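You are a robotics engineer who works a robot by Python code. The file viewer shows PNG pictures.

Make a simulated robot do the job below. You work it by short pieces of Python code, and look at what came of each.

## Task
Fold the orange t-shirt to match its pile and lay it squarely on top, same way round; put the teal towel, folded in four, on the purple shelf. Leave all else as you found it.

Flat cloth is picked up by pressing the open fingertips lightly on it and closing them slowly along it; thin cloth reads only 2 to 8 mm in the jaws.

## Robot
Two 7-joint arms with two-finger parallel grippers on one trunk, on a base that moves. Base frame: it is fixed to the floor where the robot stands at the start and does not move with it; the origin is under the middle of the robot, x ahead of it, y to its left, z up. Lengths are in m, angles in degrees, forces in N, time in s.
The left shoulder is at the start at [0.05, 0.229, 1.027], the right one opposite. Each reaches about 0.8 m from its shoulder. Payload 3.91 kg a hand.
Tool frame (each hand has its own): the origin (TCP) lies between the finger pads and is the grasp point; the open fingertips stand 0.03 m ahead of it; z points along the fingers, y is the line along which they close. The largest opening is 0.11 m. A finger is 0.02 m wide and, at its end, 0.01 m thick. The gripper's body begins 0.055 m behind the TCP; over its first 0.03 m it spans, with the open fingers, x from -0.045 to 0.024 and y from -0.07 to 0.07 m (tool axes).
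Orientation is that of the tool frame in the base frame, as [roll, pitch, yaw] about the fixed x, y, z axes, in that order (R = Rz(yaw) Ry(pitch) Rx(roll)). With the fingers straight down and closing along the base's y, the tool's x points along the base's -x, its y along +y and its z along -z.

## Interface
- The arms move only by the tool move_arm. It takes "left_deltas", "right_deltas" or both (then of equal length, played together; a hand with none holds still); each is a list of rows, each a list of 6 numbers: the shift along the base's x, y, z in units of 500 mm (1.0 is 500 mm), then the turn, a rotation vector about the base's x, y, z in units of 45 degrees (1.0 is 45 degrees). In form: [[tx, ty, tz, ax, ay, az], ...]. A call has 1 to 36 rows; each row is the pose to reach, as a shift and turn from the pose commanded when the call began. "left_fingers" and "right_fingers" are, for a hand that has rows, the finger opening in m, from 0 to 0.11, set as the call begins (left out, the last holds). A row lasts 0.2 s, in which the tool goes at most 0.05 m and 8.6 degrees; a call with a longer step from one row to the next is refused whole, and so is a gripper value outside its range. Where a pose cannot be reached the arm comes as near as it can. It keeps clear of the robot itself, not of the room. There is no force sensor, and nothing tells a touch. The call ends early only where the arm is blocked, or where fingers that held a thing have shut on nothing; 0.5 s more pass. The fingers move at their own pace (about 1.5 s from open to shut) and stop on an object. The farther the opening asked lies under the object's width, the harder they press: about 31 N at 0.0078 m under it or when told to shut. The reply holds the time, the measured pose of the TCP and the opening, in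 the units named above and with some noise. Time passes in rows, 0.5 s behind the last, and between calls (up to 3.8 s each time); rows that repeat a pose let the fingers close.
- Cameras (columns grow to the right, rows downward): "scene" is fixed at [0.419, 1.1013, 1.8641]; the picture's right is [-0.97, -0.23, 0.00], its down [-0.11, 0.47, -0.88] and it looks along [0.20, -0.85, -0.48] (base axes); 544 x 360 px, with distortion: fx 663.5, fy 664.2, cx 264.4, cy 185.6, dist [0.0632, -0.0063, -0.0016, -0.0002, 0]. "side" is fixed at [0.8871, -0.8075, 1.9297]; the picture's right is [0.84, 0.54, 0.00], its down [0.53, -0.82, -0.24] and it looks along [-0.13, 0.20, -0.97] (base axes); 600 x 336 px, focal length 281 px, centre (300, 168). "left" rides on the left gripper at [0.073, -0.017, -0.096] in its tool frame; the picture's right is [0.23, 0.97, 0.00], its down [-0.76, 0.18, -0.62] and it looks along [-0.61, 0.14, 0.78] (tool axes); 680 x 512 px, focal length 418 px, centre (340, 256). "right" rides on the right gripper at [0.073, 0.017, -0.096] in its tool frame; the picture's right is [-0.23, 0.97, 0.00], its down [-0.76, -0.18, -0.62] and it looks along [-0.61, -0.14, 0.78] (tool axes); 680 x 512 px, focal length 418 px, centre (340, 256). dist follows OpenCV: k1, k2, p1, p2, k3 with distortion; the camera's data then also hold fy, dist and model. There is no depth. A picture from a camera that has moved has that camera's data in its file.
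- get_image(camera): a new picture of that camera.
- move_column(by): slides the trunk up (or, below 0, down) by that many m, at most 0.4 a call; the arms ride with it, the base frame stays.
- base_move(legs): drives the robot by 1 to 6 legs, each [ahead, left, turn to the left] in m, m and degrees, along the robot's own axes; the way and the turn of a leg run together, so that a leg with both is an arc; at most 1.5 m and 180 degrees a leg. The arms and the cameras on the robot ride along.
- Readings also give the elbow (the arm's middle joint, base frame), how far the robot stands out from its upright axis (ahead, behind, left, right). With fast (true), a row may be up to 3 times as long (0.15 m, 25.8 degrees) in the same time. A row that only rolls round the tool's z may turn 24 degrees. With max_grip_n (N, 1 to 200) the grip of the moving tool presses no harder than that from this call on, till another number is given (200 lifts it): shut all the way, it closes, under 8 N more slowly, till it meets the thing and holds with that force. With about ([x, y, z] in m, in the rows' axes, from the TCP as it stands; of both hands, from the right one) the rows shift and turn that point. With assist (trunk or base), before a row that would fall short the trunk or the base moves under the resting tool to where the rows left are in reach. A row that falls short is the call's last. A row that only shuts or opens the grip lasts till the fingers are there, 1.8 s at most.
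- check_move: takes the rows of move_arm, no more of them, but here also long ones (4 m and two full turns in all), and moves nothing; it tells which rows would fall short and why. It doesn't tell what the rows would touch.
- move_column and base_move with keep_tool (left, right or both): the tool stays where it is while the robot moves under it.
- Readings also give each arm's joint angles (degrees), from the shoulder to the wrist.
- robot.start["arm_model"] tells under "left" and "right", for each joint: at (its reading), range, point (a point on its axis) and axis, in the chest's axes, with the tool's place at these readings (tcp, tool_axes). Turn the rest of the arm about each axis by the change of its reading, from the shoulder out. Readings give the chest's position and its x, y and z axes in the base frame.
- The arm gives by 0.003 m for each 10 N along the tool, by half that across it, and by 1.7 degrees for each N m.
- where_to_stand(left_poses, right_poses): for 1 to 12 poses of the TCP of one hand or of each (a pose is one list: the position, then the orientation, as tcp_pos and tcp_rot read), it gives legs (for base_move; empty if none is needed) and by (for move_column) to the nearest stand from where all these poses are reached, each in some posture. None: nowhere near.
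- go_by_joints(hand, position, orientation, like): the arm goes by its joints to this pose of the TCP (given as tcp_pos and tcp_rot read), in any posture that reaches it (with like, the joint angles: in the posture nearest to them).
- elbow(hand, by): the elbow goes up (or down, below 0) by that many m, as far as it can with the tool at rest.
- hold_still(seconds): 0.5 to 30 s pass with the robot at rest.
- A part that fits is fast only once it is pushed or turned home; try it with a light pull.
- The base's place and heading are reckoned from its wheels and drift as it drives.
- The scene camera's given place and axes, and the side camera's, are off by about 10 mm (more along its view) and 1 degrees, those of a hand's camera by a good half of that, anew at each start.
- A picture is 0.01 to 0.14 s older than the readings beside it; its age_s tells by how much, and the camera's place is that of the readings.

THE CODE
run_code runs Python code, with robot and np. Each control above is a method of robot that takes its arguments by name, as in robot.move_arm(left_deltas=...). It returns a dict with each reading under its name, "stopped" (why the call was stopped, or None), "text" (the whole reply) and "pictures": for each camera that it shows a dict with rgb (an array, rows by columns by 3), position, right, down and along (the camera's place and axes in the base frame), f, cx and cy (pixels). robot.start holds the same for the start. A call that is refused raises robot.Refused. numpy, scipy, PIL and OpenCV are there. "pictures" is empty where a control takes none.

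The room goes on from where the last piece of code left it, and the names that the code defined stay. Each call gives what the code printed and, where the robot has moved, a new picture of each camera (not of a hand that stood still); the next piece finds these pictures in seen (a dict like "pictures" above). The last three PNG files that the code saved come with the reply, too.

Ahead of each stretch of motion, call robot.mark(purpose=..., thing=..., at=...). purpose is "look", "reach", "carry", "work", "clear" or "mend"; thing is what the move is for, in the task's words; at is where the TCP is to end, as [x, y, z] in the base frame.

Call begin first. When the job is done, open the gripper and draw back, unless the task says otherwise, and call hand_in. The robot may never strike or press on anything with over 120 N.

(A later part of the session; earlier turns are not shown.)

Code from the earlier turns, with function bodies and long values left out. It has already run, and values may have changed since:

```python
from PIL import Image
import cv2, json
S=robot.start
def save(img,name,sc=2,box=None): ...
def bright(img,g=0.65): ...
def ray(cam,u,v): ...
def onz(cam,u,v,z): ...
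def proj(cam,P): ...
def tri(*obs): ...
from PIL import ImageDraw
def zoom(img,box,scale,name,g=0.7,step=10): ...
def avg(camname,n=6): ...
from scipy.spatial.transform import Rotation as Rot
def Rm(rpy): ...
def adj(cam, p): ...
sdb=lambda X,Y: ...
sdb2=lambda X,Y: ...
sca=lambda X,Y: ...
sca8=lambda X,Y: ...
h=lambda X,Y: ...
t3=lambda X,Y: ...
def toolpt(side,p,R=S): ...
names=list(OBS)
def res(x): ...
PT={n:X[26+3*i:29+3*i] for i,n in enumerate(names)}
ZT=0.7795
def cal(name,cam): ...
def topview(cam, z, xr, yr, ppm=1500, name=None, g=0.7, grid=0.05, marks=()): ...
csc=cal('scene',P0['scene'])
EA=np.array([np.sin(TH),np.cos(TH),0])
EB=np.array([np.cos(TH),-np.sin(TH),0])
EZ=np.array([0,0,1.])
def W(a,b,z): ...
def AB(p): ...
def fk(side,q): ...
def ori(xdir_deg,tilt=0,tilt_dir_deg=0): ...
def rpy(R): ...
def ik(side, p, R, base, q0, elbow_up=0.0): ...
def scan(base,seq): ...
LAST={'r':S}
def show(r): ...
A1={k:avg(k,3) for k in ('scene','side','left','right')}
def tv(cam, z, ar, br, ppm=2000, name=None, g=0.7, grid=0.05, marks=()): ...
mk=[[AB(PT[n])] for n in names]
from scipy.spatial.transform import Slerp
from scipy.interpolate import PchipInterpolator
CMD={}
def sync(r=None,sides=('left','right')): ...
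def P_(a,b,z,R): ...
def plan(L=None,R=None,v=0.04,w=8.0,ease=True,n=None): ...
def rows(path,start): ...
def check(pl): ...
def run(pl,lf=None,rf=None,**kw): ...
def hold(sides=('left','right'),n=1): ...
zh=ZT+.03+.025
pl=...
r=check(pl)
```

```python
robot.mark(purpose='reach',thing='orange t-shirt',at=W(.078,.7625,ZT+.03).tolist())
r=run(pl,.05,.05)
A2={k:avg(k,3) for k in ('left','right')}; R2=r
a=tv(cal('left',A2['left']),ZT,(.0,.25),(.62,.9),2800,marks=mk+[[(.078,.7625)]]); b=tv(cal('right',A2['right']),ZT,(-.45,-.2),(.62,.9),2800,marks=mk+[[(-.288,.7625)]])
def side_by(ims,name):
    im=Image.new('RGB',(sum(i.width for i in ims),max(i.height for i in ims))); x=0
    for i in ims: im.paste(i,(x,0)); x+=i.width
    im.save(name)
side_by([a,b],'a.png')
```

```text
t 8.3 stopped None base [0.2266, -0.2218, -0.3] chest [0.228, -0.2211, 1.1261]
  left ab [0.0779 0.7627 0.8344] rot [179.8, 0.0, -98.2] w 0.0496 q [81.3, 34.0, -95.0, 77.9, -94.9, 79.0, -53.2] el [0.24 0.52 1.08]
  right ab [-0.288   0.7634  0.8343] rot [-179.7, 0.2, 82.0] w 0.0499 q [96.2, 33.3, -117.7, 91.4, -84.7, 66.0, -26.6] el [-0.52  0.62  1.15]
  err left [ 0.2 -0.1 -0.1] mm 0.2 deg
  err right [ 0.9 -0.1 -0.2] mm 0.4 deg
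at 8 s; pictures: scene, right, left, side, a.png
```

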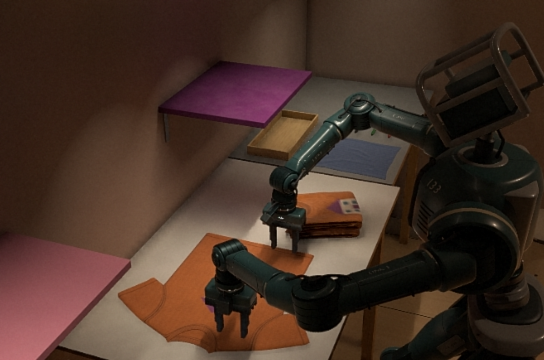

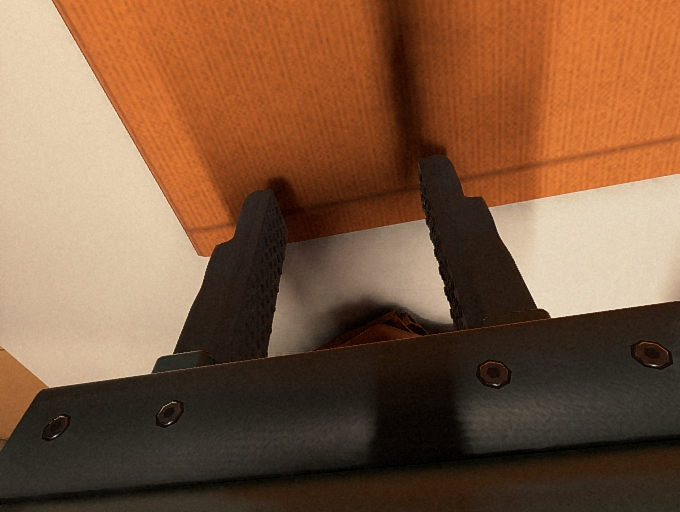

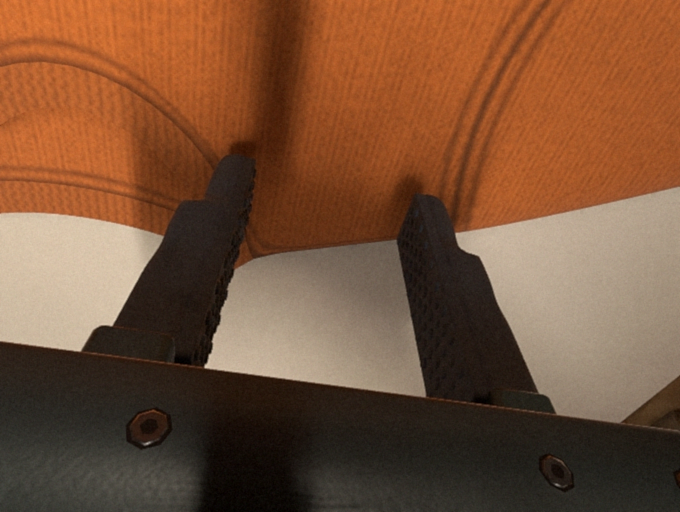

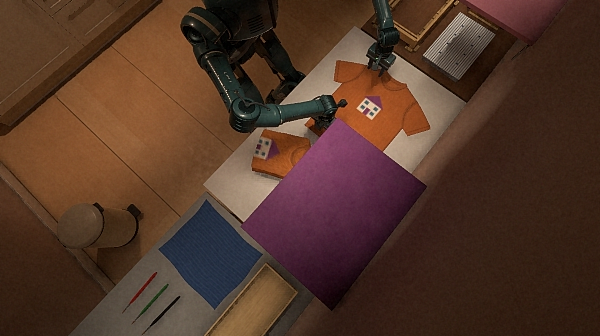

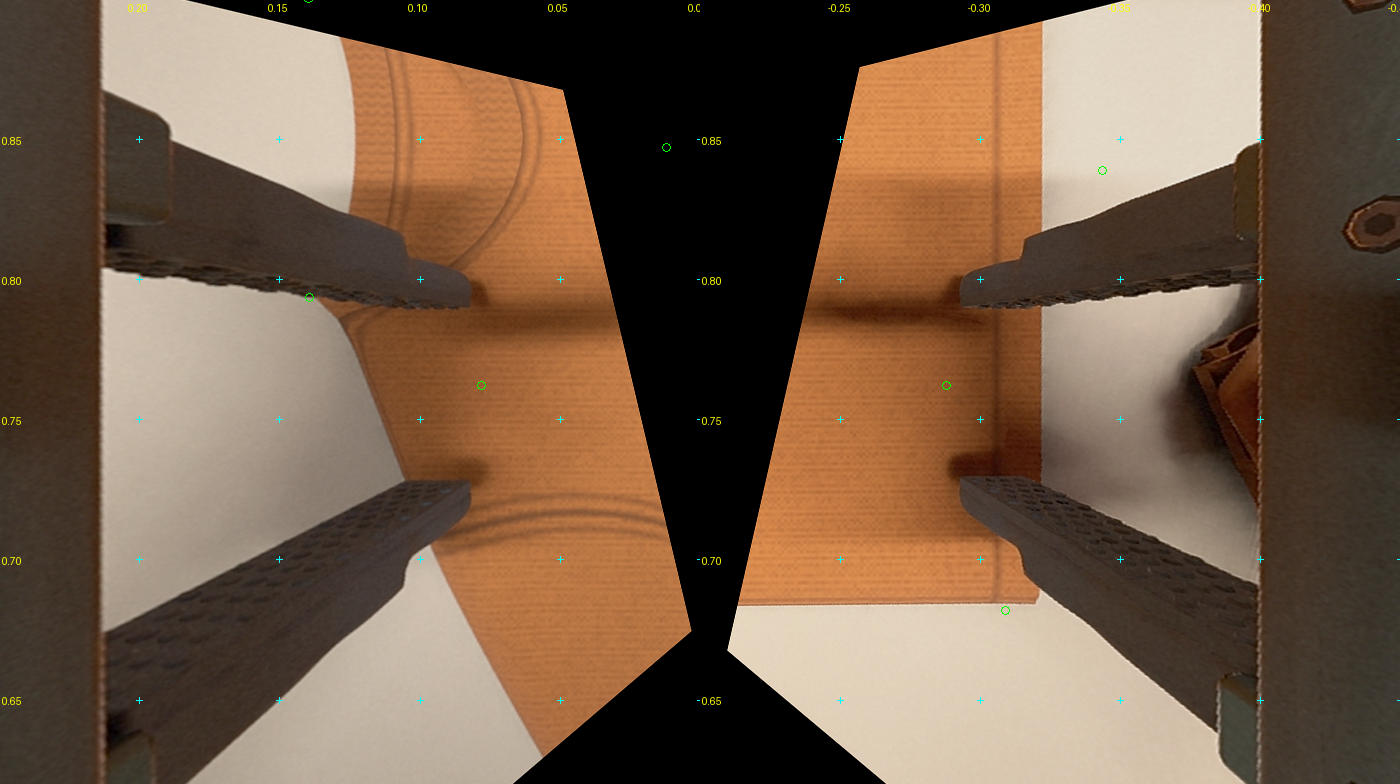

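```python
p,e=tri((cal('right',A1['right']),475,159.6),(cal('right',A2['right']),200,257.5)); print(AB(p),e)
p,e=tri((cal('left',A1['left']),548.4,229),(cal('left',A2['left']),251,257)); print(AB(p),e)
zs=[]
for i in range(6):
    r=robot.get_image(camera='side'); zs.append([k for k in r.keys()])
print(zs[0])
```

```text
[-0.3142  0.6826  0.782 ] [0.005959005501249012, 0.00595900550124901]
[0.1308 0.7874 0.7746] [0.0014814321514620898, 0.001481432151462185]
['stopped', 'text', 'taken', 'pictures']
at 8 s; pictures: none, as the robot has not moved
```

```python
z=0.809
r=run(plan([P_(.080,.7625,z,ori(-90))],[P_(-.293,.7635,z,ori(90))],v=.012))
```

```text
t 9.5 stopped None base [0.2265, -0.2218, -0.3] chest [0.2269, -0.221, 1.1264]
  left ab [0.0795 0.7631 0.8121] rot [180.0, -0.1, -98.3] w 0.0496 q [79.0, 33.3, -95.6, 75.9, -96.1, 76.5, -54.2] el [0.24 0.52 1.07]
  right ab [-0.2917  0.7636  0.8132] rot [180.0, 0.1, 82.1] w 0.0498 q [93.7, 33.0, -118.4, 90.0, -86.5, 63.8, -27.0] el [-0.52  0.62  1.14]
  err left [ 0.5 -0.6  3.1] mm 0.2 deg
  err right [0.3 1.3 4.2] mm 0.2 deg
at 10 s; pictures: scene, right, left, side
```

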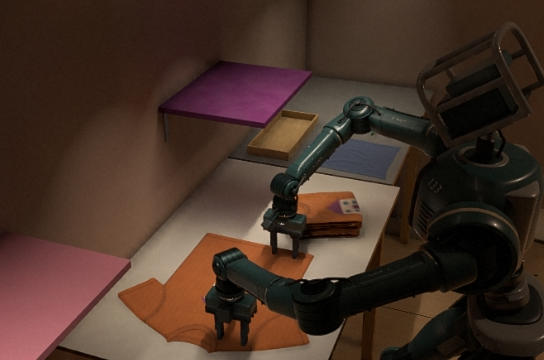

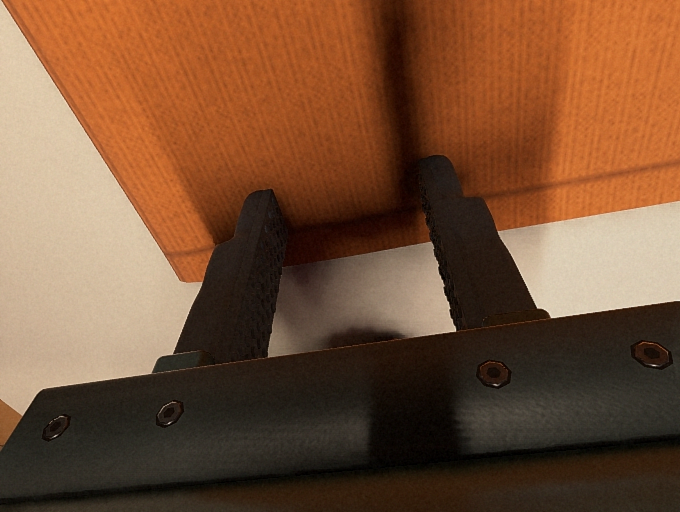

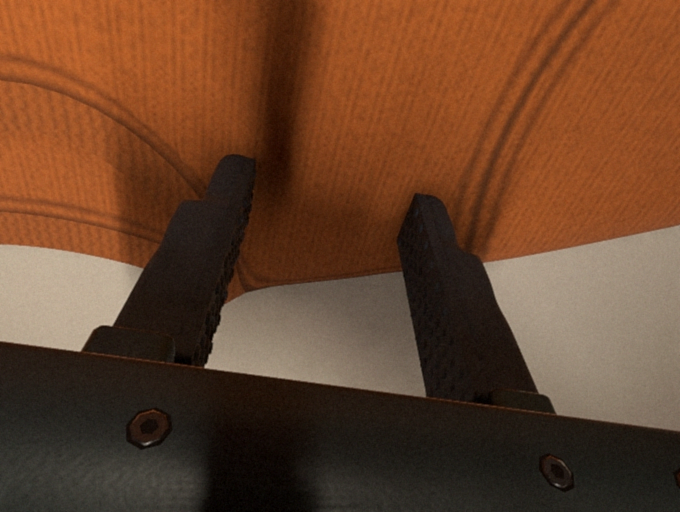

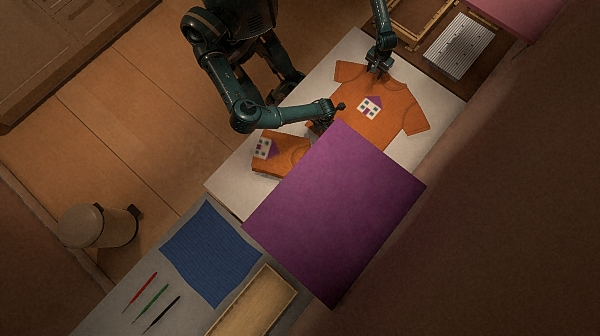

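```python
robot.mark(purpose='work',thing='orange t-shirt',at=W(.08,.7625,.812).tolist())
pl={'left':[P_(.080,.7625,.8102,ori(-90))]*6,'right':[P_(-.293,.7635,.8112,ori(90))]*6}
r=run(pl,0.0,0.0)
```

```text
t 10.8 stopped None base [0.2266, -0.2219, -0.3] chest [0.2274, -0.2211, 1.1262]
  left ab [0.0796 0.7634 0.8122] rot [179.9, -0.2, -98.4] w 0.005 q [79.1, 33.3, -95.5, 75.9, -95.9, 76.6, -54.5] el [0.24 0.52 1.07]
  right ab [-0.2924  0.7644  0.8134] rot [179.9, -0.1, 81.9] w 0.0037 q [93.8, 33.3, -118.3, 90.3, -86.7, 63.7, -26.8] el [-0.52  0.63  1.14]
  err left [ 0.8 -0.5  2. ] mm 0.4 deg
  err right [1.  0.5 2.2] mm 0.1 deg
at 11 s; pictures: scene, right, left, side
```

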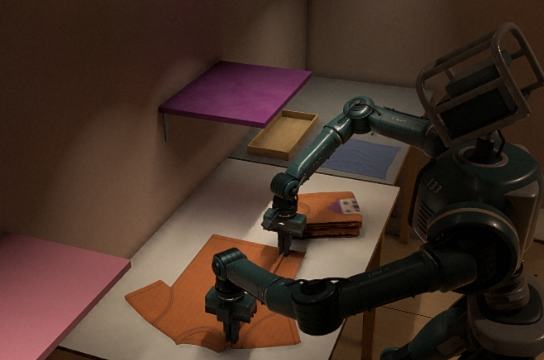

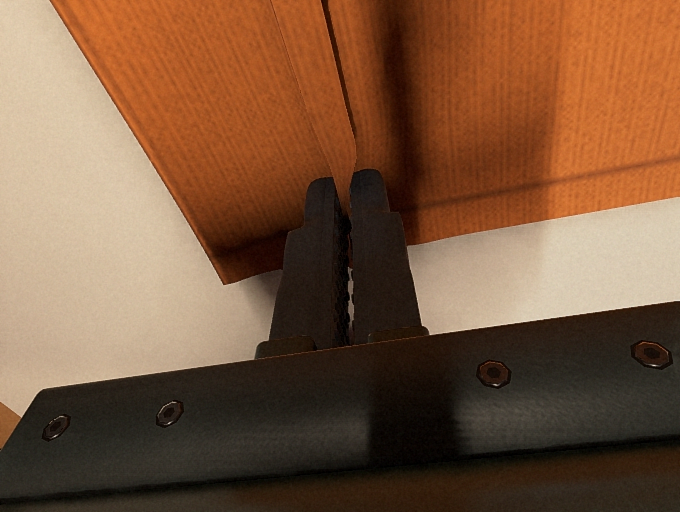

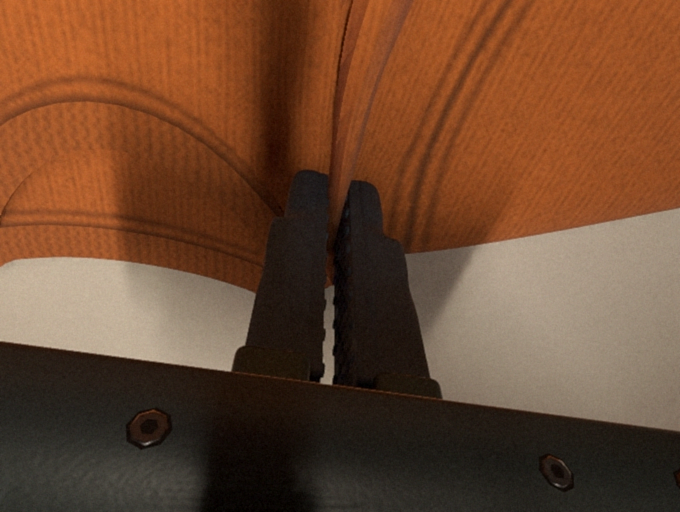

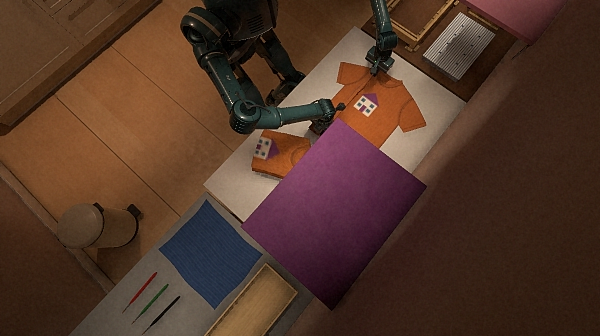

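```python
robot.mark(purpose='work',thing='orange t-shirt',at=W(.112,.79,.982).tolist())
pl=plan([P_(.092,.765,.88,ori(-90)),P_(.111,.79,.982,ori(-90))],[P_(-.283,.766,.881,ori(90)),P_(-.265,.791,.983,ori(90))],v=.02)
r=run(pl)
def looks(n=3,cams=('scene','side','left','right')): return {k:avg(k,n) for k in cams}
A3=looks(); zoom(A3['scene']['rgb'],(90,100,400,360),4.5,'a.png'); zoom(A3['side']['rgb'],(260,0,460,170),6,'b.png')
```

```text
t 13.5 stopped None base [0.2266, -0.2218, -0.3] chest [0.2281, -0.2208, 1.127]
  left ab [0.1108 0.7904 0.9822] rot [179.7, 0.1, -98.2] w 0.0042 q [94.3, 33.7, -88.9, 70.2, -87.8, 94.8, -61.2] el [0.24 0.52 1.15]
  right ab [-0.2643  0.7914  0.9837] rot [-180.0, 0.1, 81.8] w 0.0037 q [108.3, 30.2, -108.9, 84.7, -73.4, 82.4, -31.2] el [-0.51  0.62  1.21]
  err left [ 0.3 -0.2  0.2] mm 0.3 deg
  err right [0.5 0.6 0.7] mm 0.1 deg
at 14 s; pictures: scene, right, left, side, a.png, b.png
```

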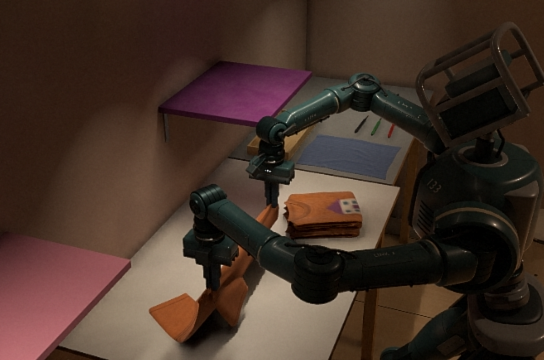

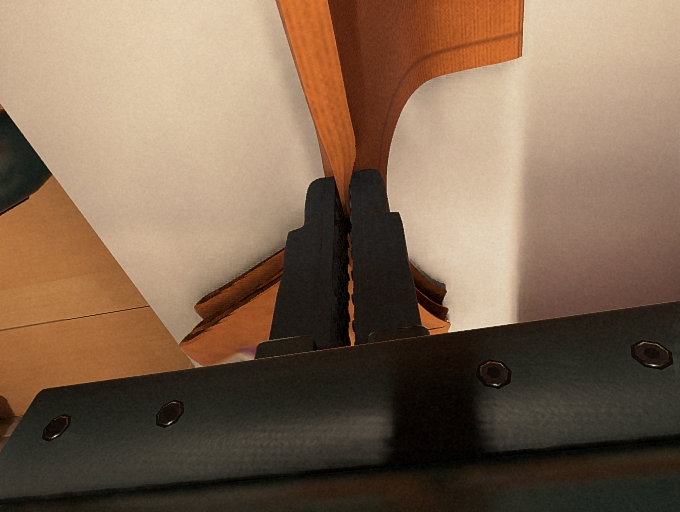

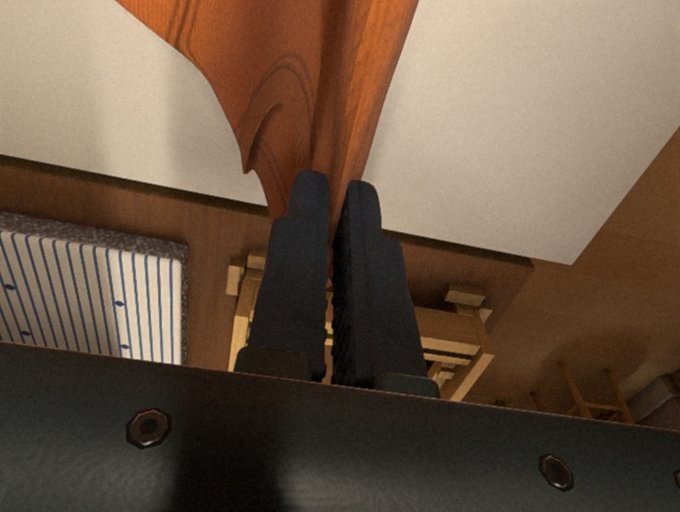

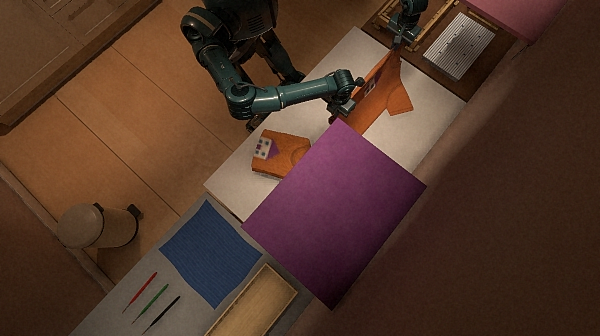

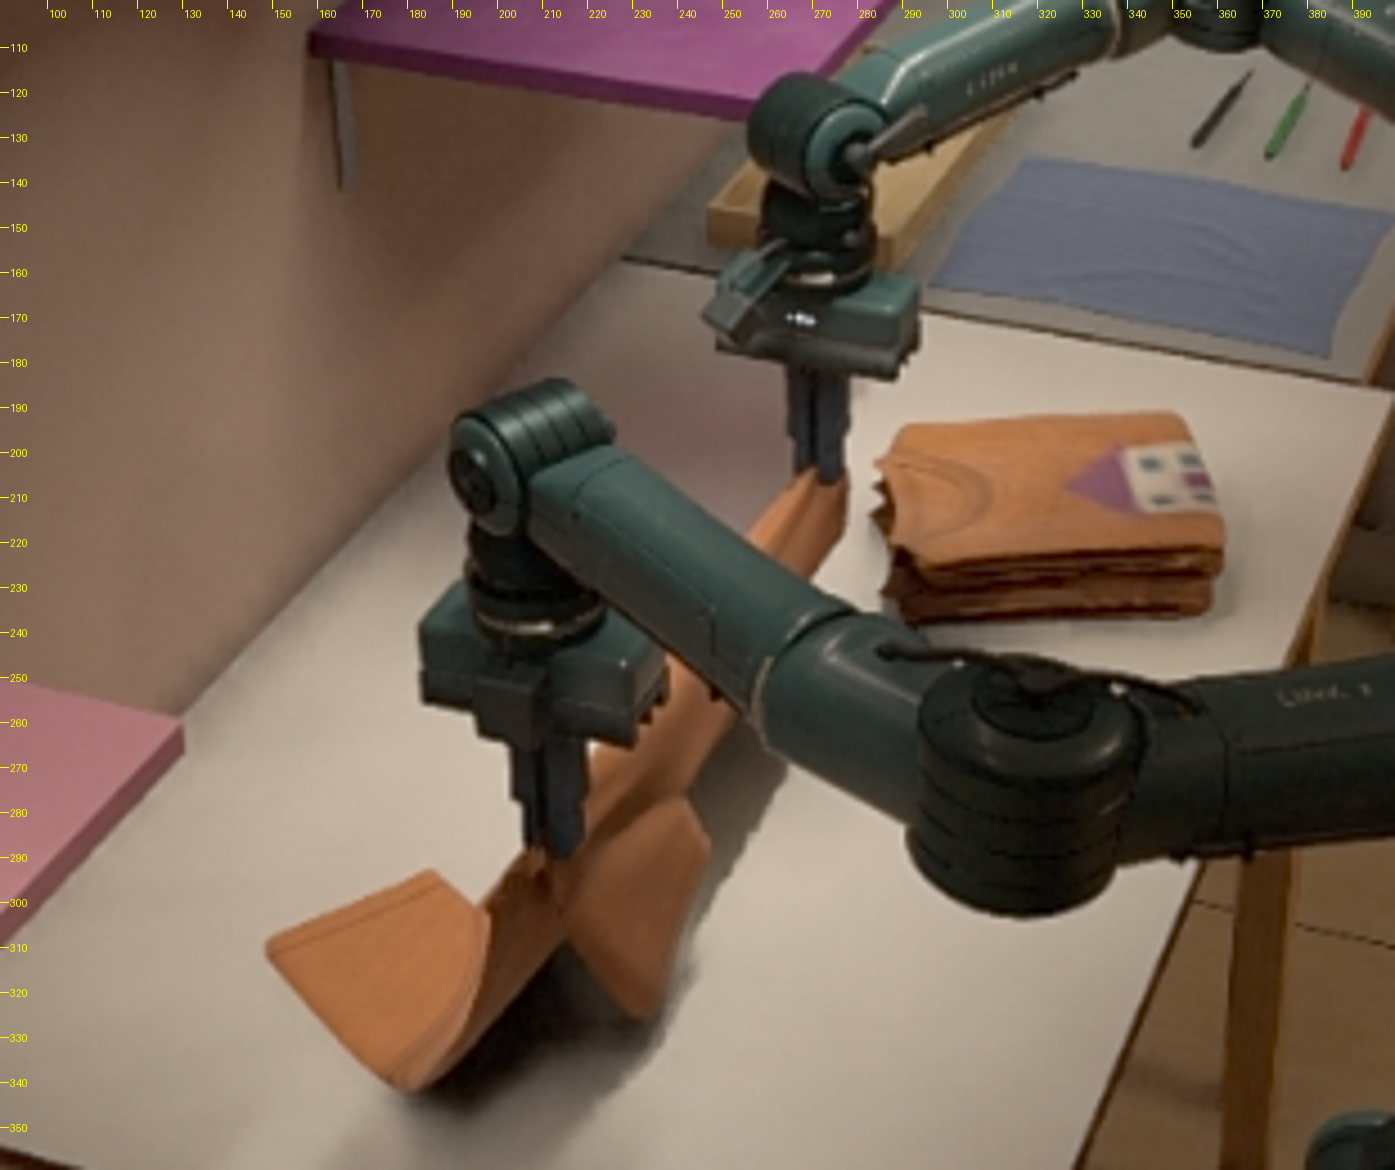

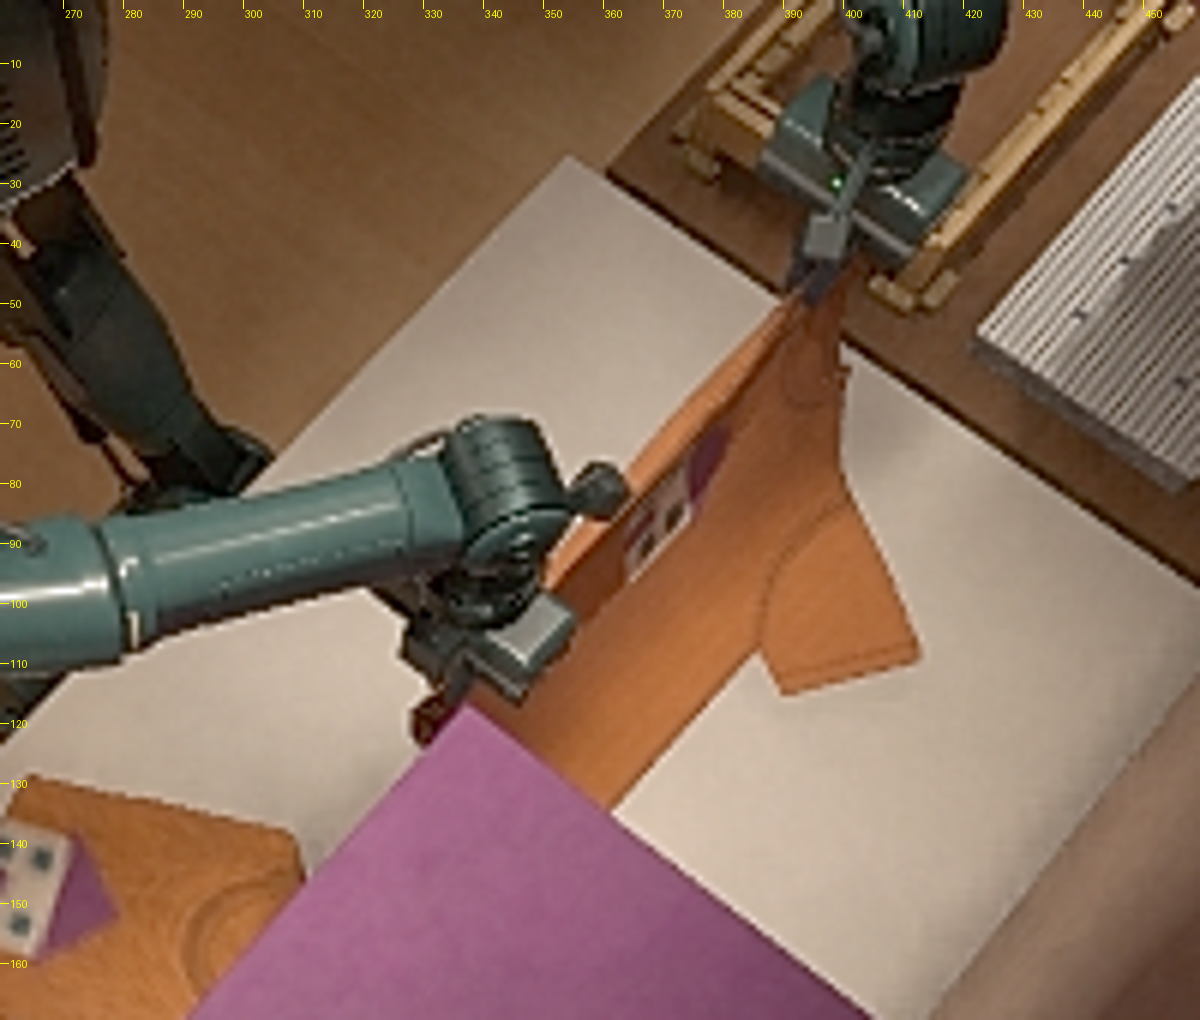

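```python
def ona(cam,u,v,a):
    o,d=ray(cam,u,v); t=(a-o@EA)/(d@EA); return AB(o+t*d)
print('tip',ona(csc,233.3,326.7,.06),'low corner',ona(csc,248,289,-.033),'pit',ona(csc,242.5,275,-.017))
print('far pit',AB(onz(csc,90+488/4.5,100+915/4.5,ZT+.003)),'far tip',AB(onz(csc,90+265/4.5,100+945/4.5,ZT+.003)))
def tipP(a,b,hgt,xdir,tilt=0,tdir=0,z0=.7825):
    R=ori(xdir,tilt,tdir); return (W(a,b,z0+hgt)-.03*R[:,2],R)
path1=[(.765,.145,12),(.725,.125,22),(.69,.088,27),(.66,.048,30),(.635,.018,30),(.618,.009,30)]
pl=plan([tipP(.111,b,h_,-90,t) for b,h_,t in path1],[tipP(-.265,b+.001,h_+.001,90,t) for b,h_,t in path1],v=.016,w=6)
r=check(pl)
```

```text
tip [0.06   0.7668 0.8028] low corner [-0.033   0.7666  0.8459] pit [-0.017   0.7731  0.898 ]
far pit [-0.0101  0.8938  0.7825] far tip [0.0558 0.9982 0.7825]
18 rows: every row is in reach
at 14 s; pictures: scene, side
```

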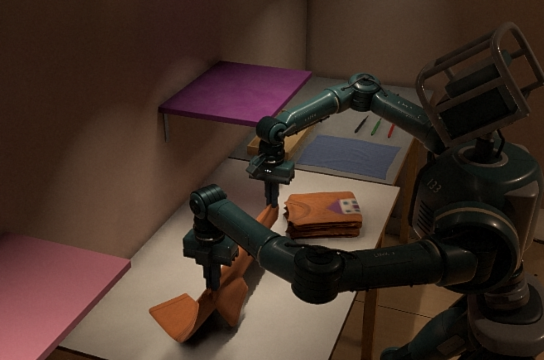

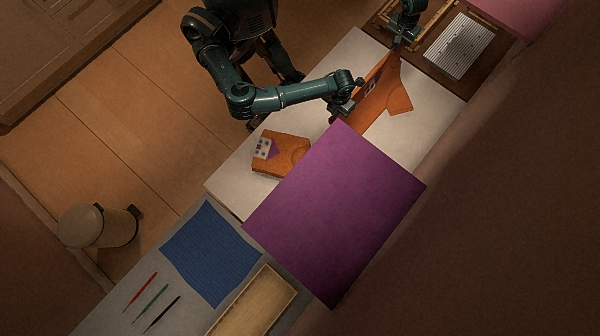

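```python
robot.mark(purpose='work',thing='orange t-shirt',at=W(.111,.6,.817).tolist())
path1=[(.785,.146,10),(.735,.132,20),(.69,.102,26)]
pl=plan([tipP(.111,b,h_,-90,t) for b,h_,t in path1],[tipP(-.265,b+.001,h_+.001,90,t) for b,h_,t in path1],v=.018,w=6)
r=run(pl)
A4=looks(); zoom(A4['scene']['rgb'],(120,160,400,360),5,'a.png',g=.55); zoom(A4['side']['rgb'],(260,0,460,170),6,'b.png')
```

```text
t 16.5 stopped None base [0.2266, -0.2218, -0.3] chest [0.228, -0.2207, 1.1274]
  left ab [0.1106 0.6768 0.9118] rot [-154.1, 0.0, -98.1] w 0.0042 q [85.5, 63.1, -93.9, 122.6, -117.6, 69.3, -33.0] el [0.33 0.39 1.11]
  right ab [-0.2644  0.6789  0.913 ] rot [154.3, -0.1, 82.0] w 0.0037 q [110.6, 35.7, -121.2, 129.1, -115.6, 70.2, 16.7] el [-0.54  0.61  1.21]
  err left [-0.1 -0.4  0.3] mm 0.1 deg
  err right [1.1 0.5 0.5] mm 0.3 deg
at 17 s; pictures: scene, right, left, side, a.png, b.png
```

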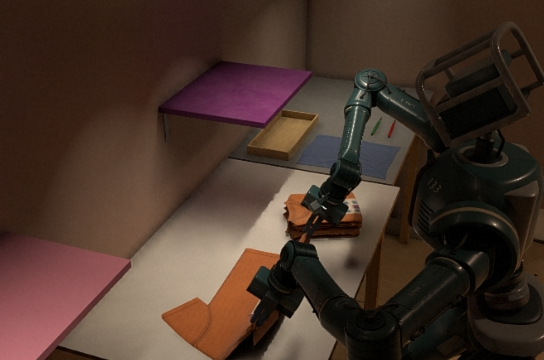

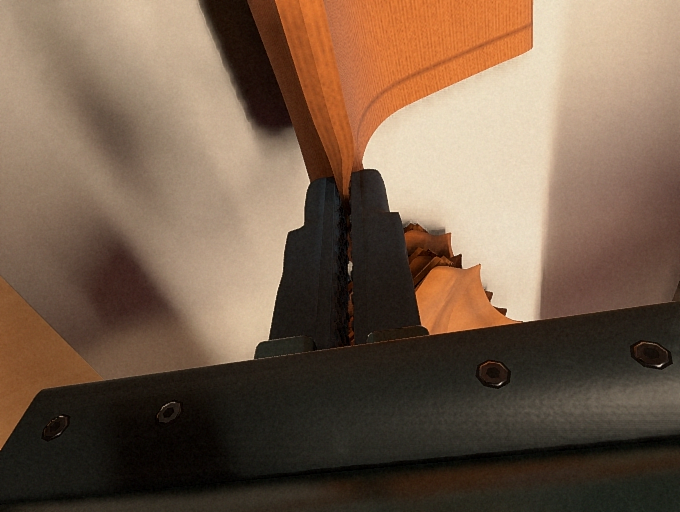

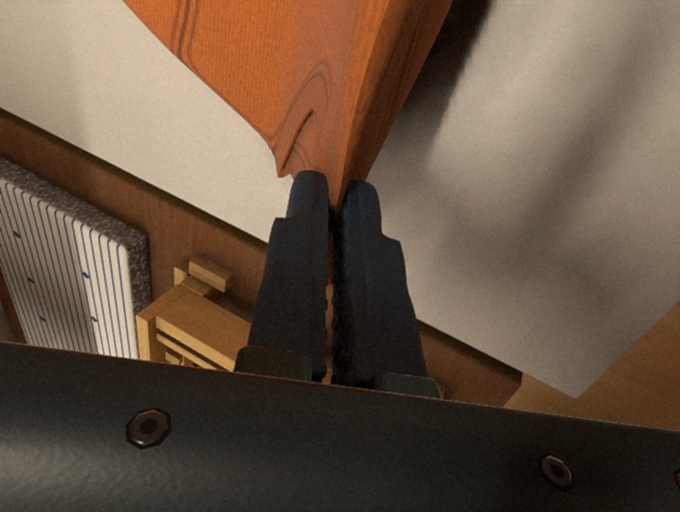

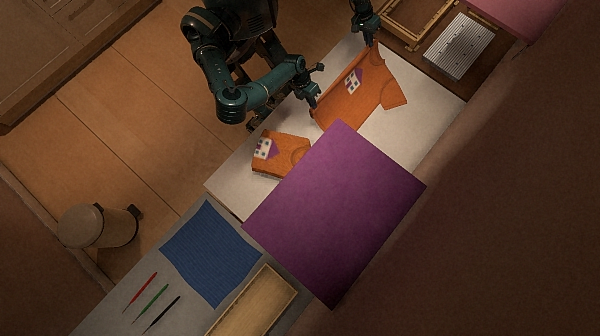

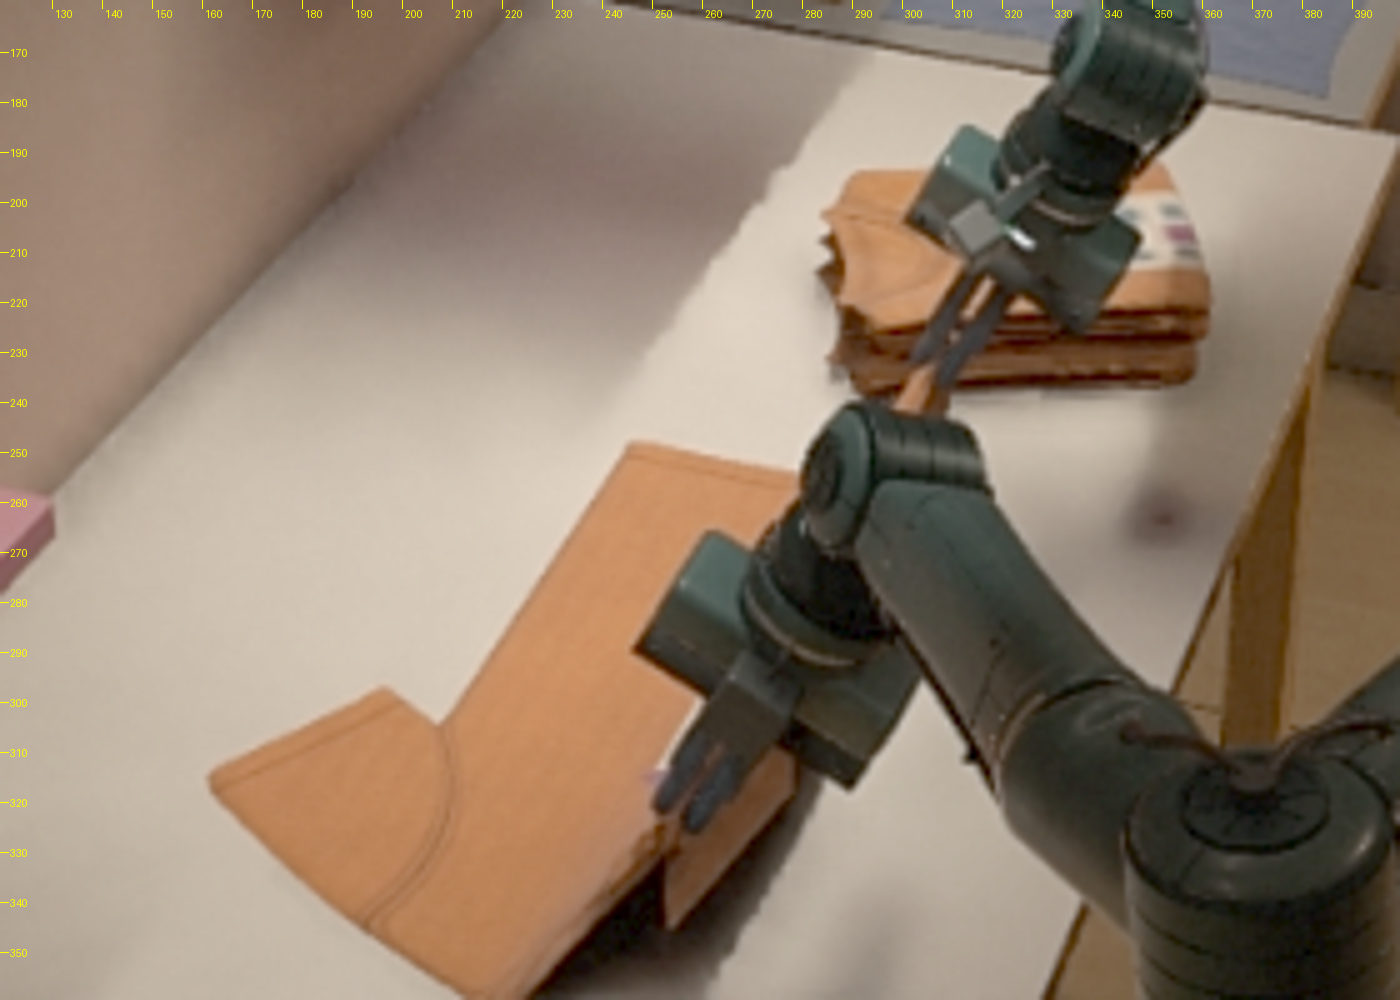

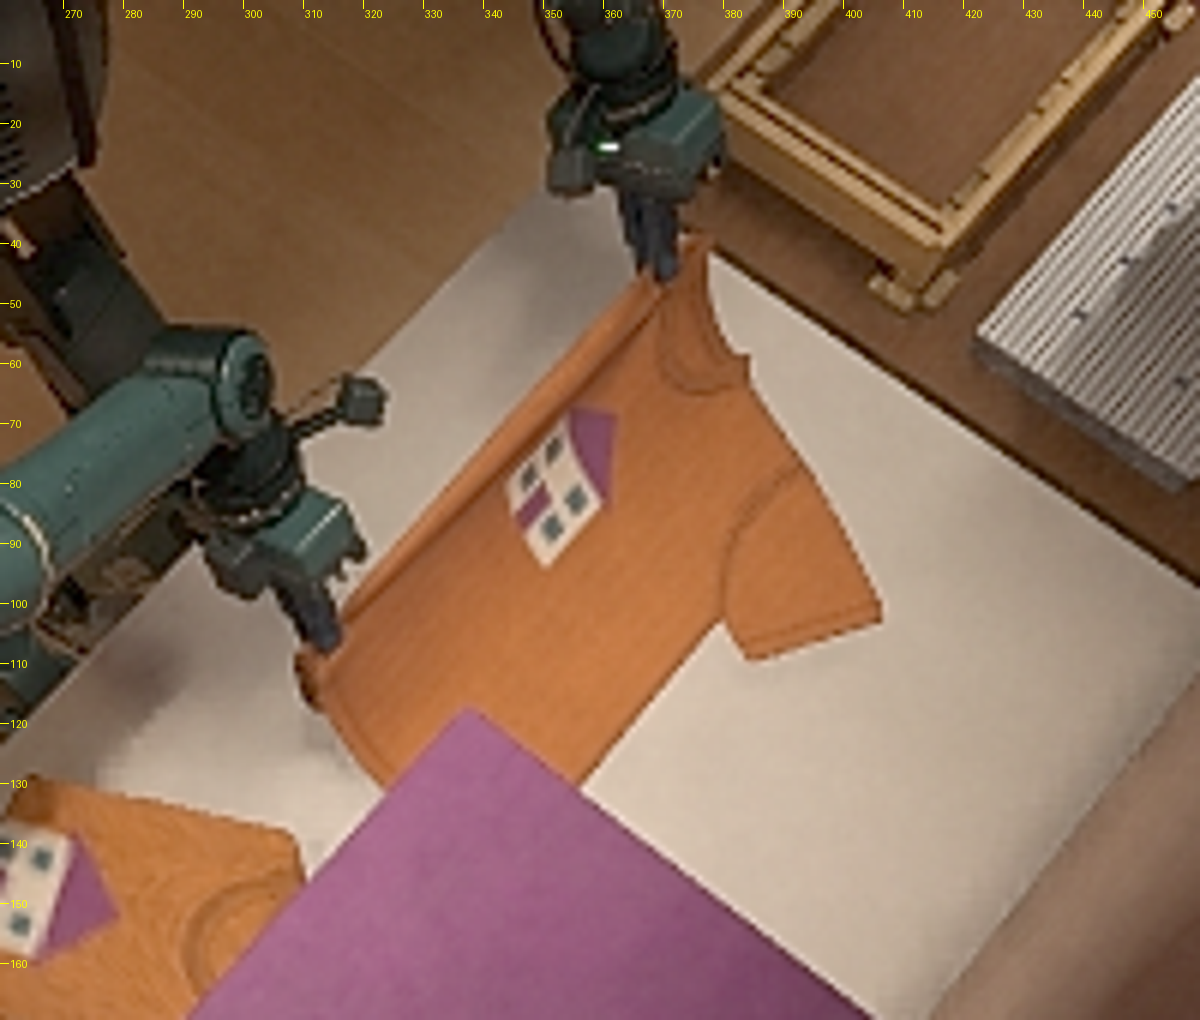

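```python
path1=[(.676,.058,29),(.642,.040,30),(.616,.018,30),(.606,.009,30)]
pl=plan([tipP(.111,b,h_,-90,t) for b,h_,t in path1],[tipP(-.265,b+.001,h_+.001,90,t) for b,h_,t in path1],v=.016,w=6)
r=check(pl)
if 'every row' in r['text']:
    r=run(pl)
    A4=looks(); zoom(A4['scene']['rgb'],(140,160,420,360),5,'a.png',g=.55); tv(cal('side',A4['side']),ZT+.005,(-.4,.25),(.5,1.05),2000,'b.png')
```

```text
10 rows: every row is in reach
t 19.2 stopped None base [0.2266, -0.2218, -0.3] chest [0.2279, -0.2208, 1.1263]
  left ab [0.1112 0.5909 0.8178] rot [-150.3, -0.2, -98.2] w 0.0042 q [70.6, 72.1, -103.9, 134.7, -147.7, 59.6, -17.6] el [0.35 0.34 1.08]
  right ab [-0.2648  0.5927  0.819 ] rot [150.4, 0.0, 81.7] w 0.0037 q [93.1, 26.1, -129.8, 137.6, -142.5, 82.0, 43.0] el [-0.49  0.64  1.13]
  err left [-0.   0.2  0.3] mm 0.4 deg
  err right [0.7 0.1 0.5] mm 0.4 deg
at 19 s; pictures: scene, right, left, side, a.png, b.png
```

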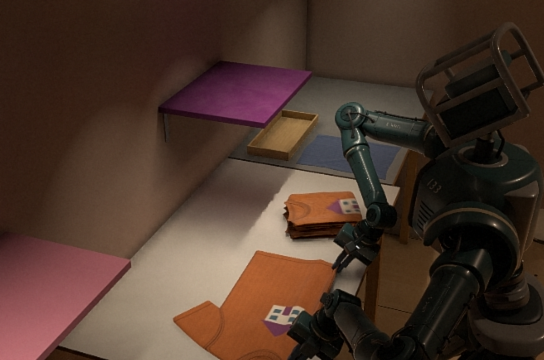

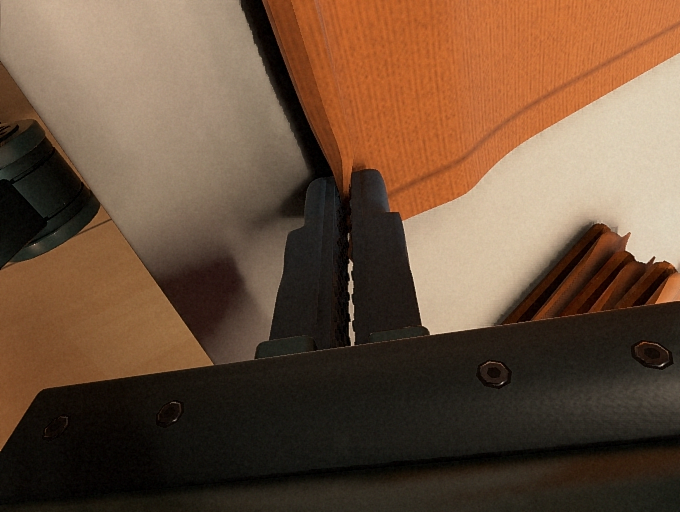

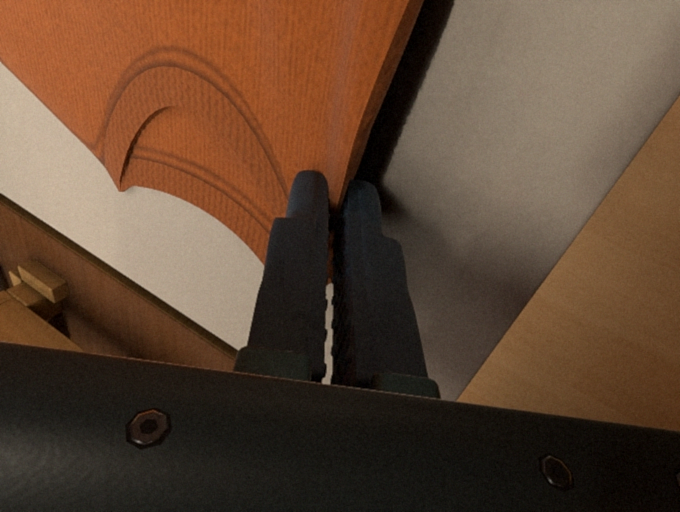

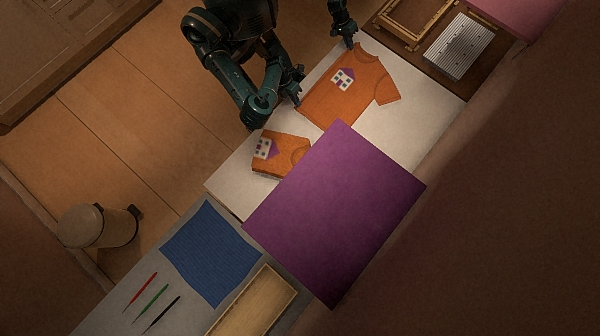

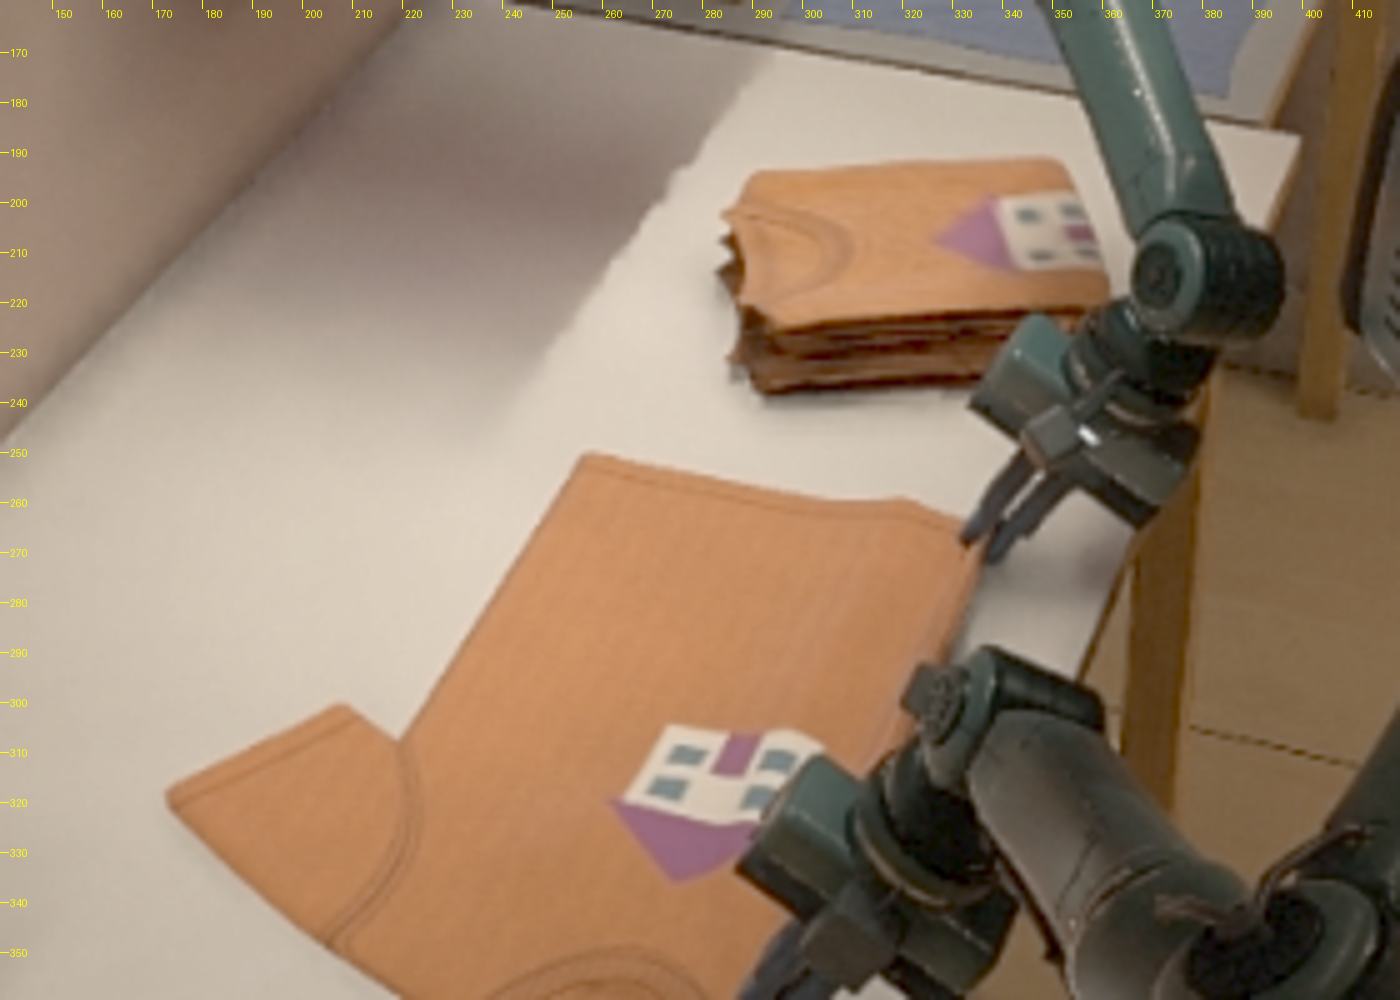

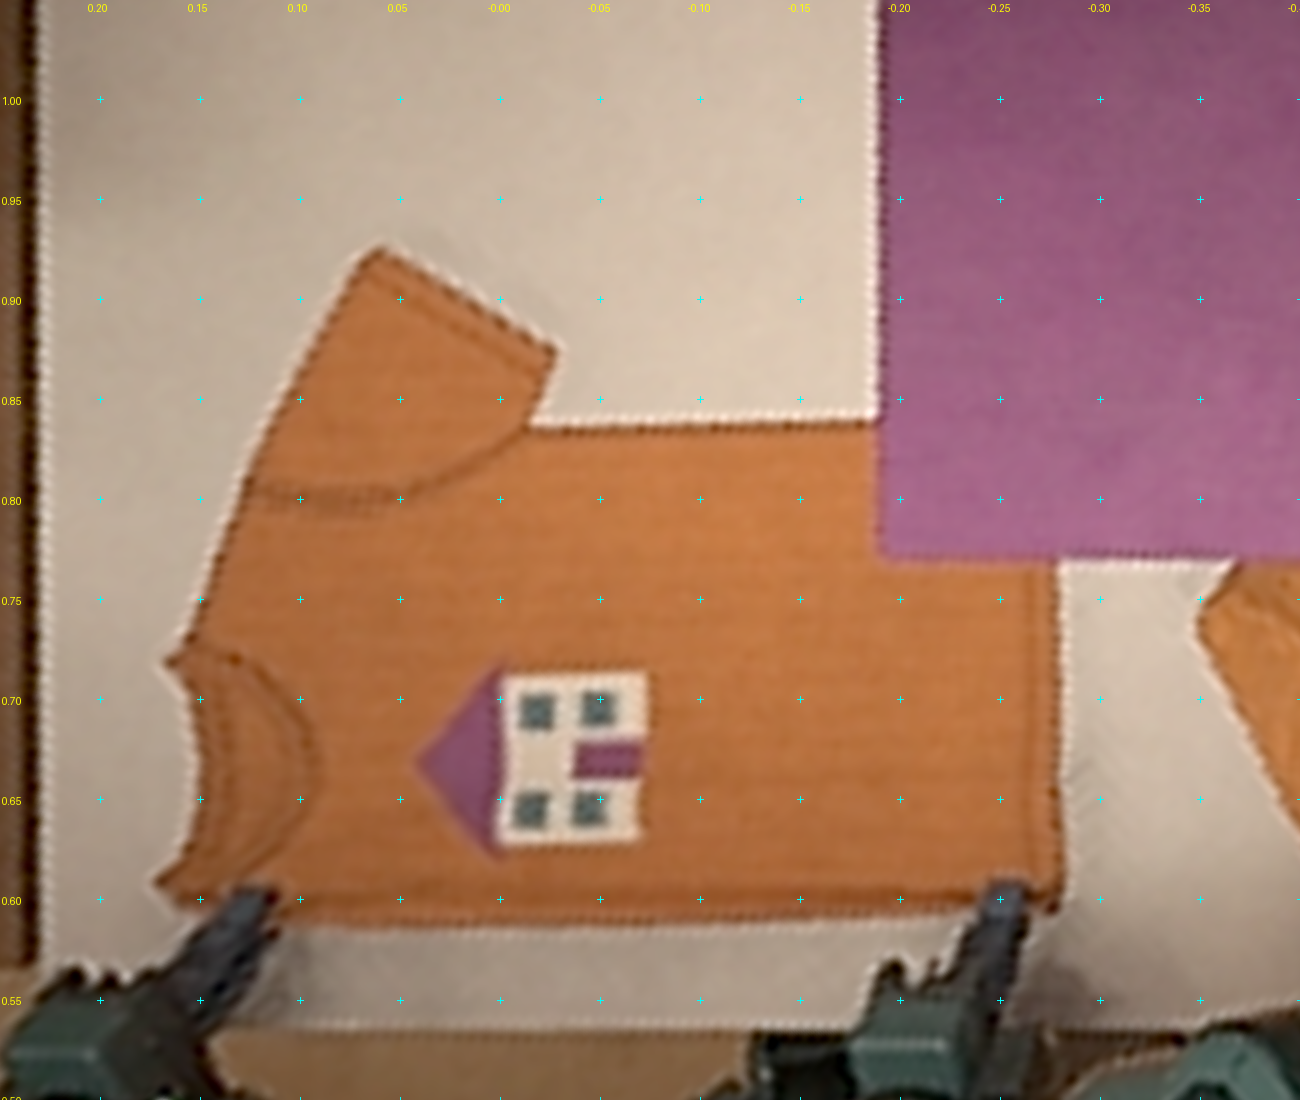

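```python
robot.mark(purpose='clear',thing='orange t-shirt',at=W(.111,.575,.865).tolist())
def shift(P,da=0,db=0,dz=0): return (P[0]+W(da,db,dz),P[1])
L0,R0=CMD['left'],CMD['right']
pl={'left':[shift(L0,0,0,.003),shift(L0,0,0,.007),shift(L0,0,-.001,.010)],'right':[shift(R0,0,0,.003),shift(R0,0,0,.007),shift(R0,0,-.001,.010)]}
r=run(pl,.04,.04)
robot.mark(purpose='reach',thing='orange t-shirt',at=W(.111,.754,.84).tolist())
pl=plan([tipP(.111,.595,.06,-90,24),tipP(.111,.66,.075,-90,10),tipP(.111,.754,.03,-90)],[tipP(-.265,.596,.06,90,24),tipP(-.263,.665,.075,90,10),tipP(-.261,.763,.03,90)],v=.03)
r=run(pl,.05,.05)
A5=looks(); zoom(A5['scene']['rgb'],(140,160,420,360),5,'a.png',g=.55); tv(cal('side',A5['side']),ZT+.005,(-.4,.25),(.5,1.05),2000,'b.png')
a=tv(cal('left',A5['left']),ZT+.004,(.03,.28),(.56,.9),2800); b=tv(cal('right',A5['right']),ZT+.004,(-.42,-.17),(.56,.9),2800); side_by([a,b],'c.png')
```

```text
t 20.4 stopped None base [0.2266, -0.2218, -0.3] chest [0.2279, -0.2208, 1.1263]
  left ab [0.1107 0.5903 0.8279] rot [-149.9, 0.0, -98.3] w 0.0402 q [71.4, 72.9, -103.1, 136.1, -146.7, 60.7, -18.2] el [0.35 0.34 1.09]
  right ab [-0.2653  0.5912  0.8293] rot [150.0, -0.2, 81.7] w 0.0398 q [94.2, 26.5, -128.8, 139.2, -141.5, 83.1, 43.0] el [-0.49  0.64  1.13]
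  err left [ 0.2 -0.4  0.4] mm 0.2 deg
  err right [ 0.2 -0.4  0.8] mm 0.3 deg
t 22.9 stopped None base [0.2266, -0.2218, -0.3] chest [0.2278, -0.2208, 1.1259]
  left ab [0.1113 0.7537 0.8424] rot [179.9, -0.2, -98.4] w 0.0503 q [82.4, 39.1, -95.2, 80.2, -94.0, 79.2, -56.4] el [0.26 0.5  1.09]
  right ab [-0.2606  0.7631  0.8427] rot [-179.8, 0.1, 81.6] w 0.0496 q [96.2, 29.5, -116.0, 89.8, -84.0, 67.4, -24.1] el [-0.5   0.63  1.15]
  err left [-0.2  0.4 -0.1] mm 0.4 deg
  err right [0.2 0.3 0.2] mm 0.4 deg
at 23 s; pictures: scene, right, left, side, a.png, b.png, c.png
```

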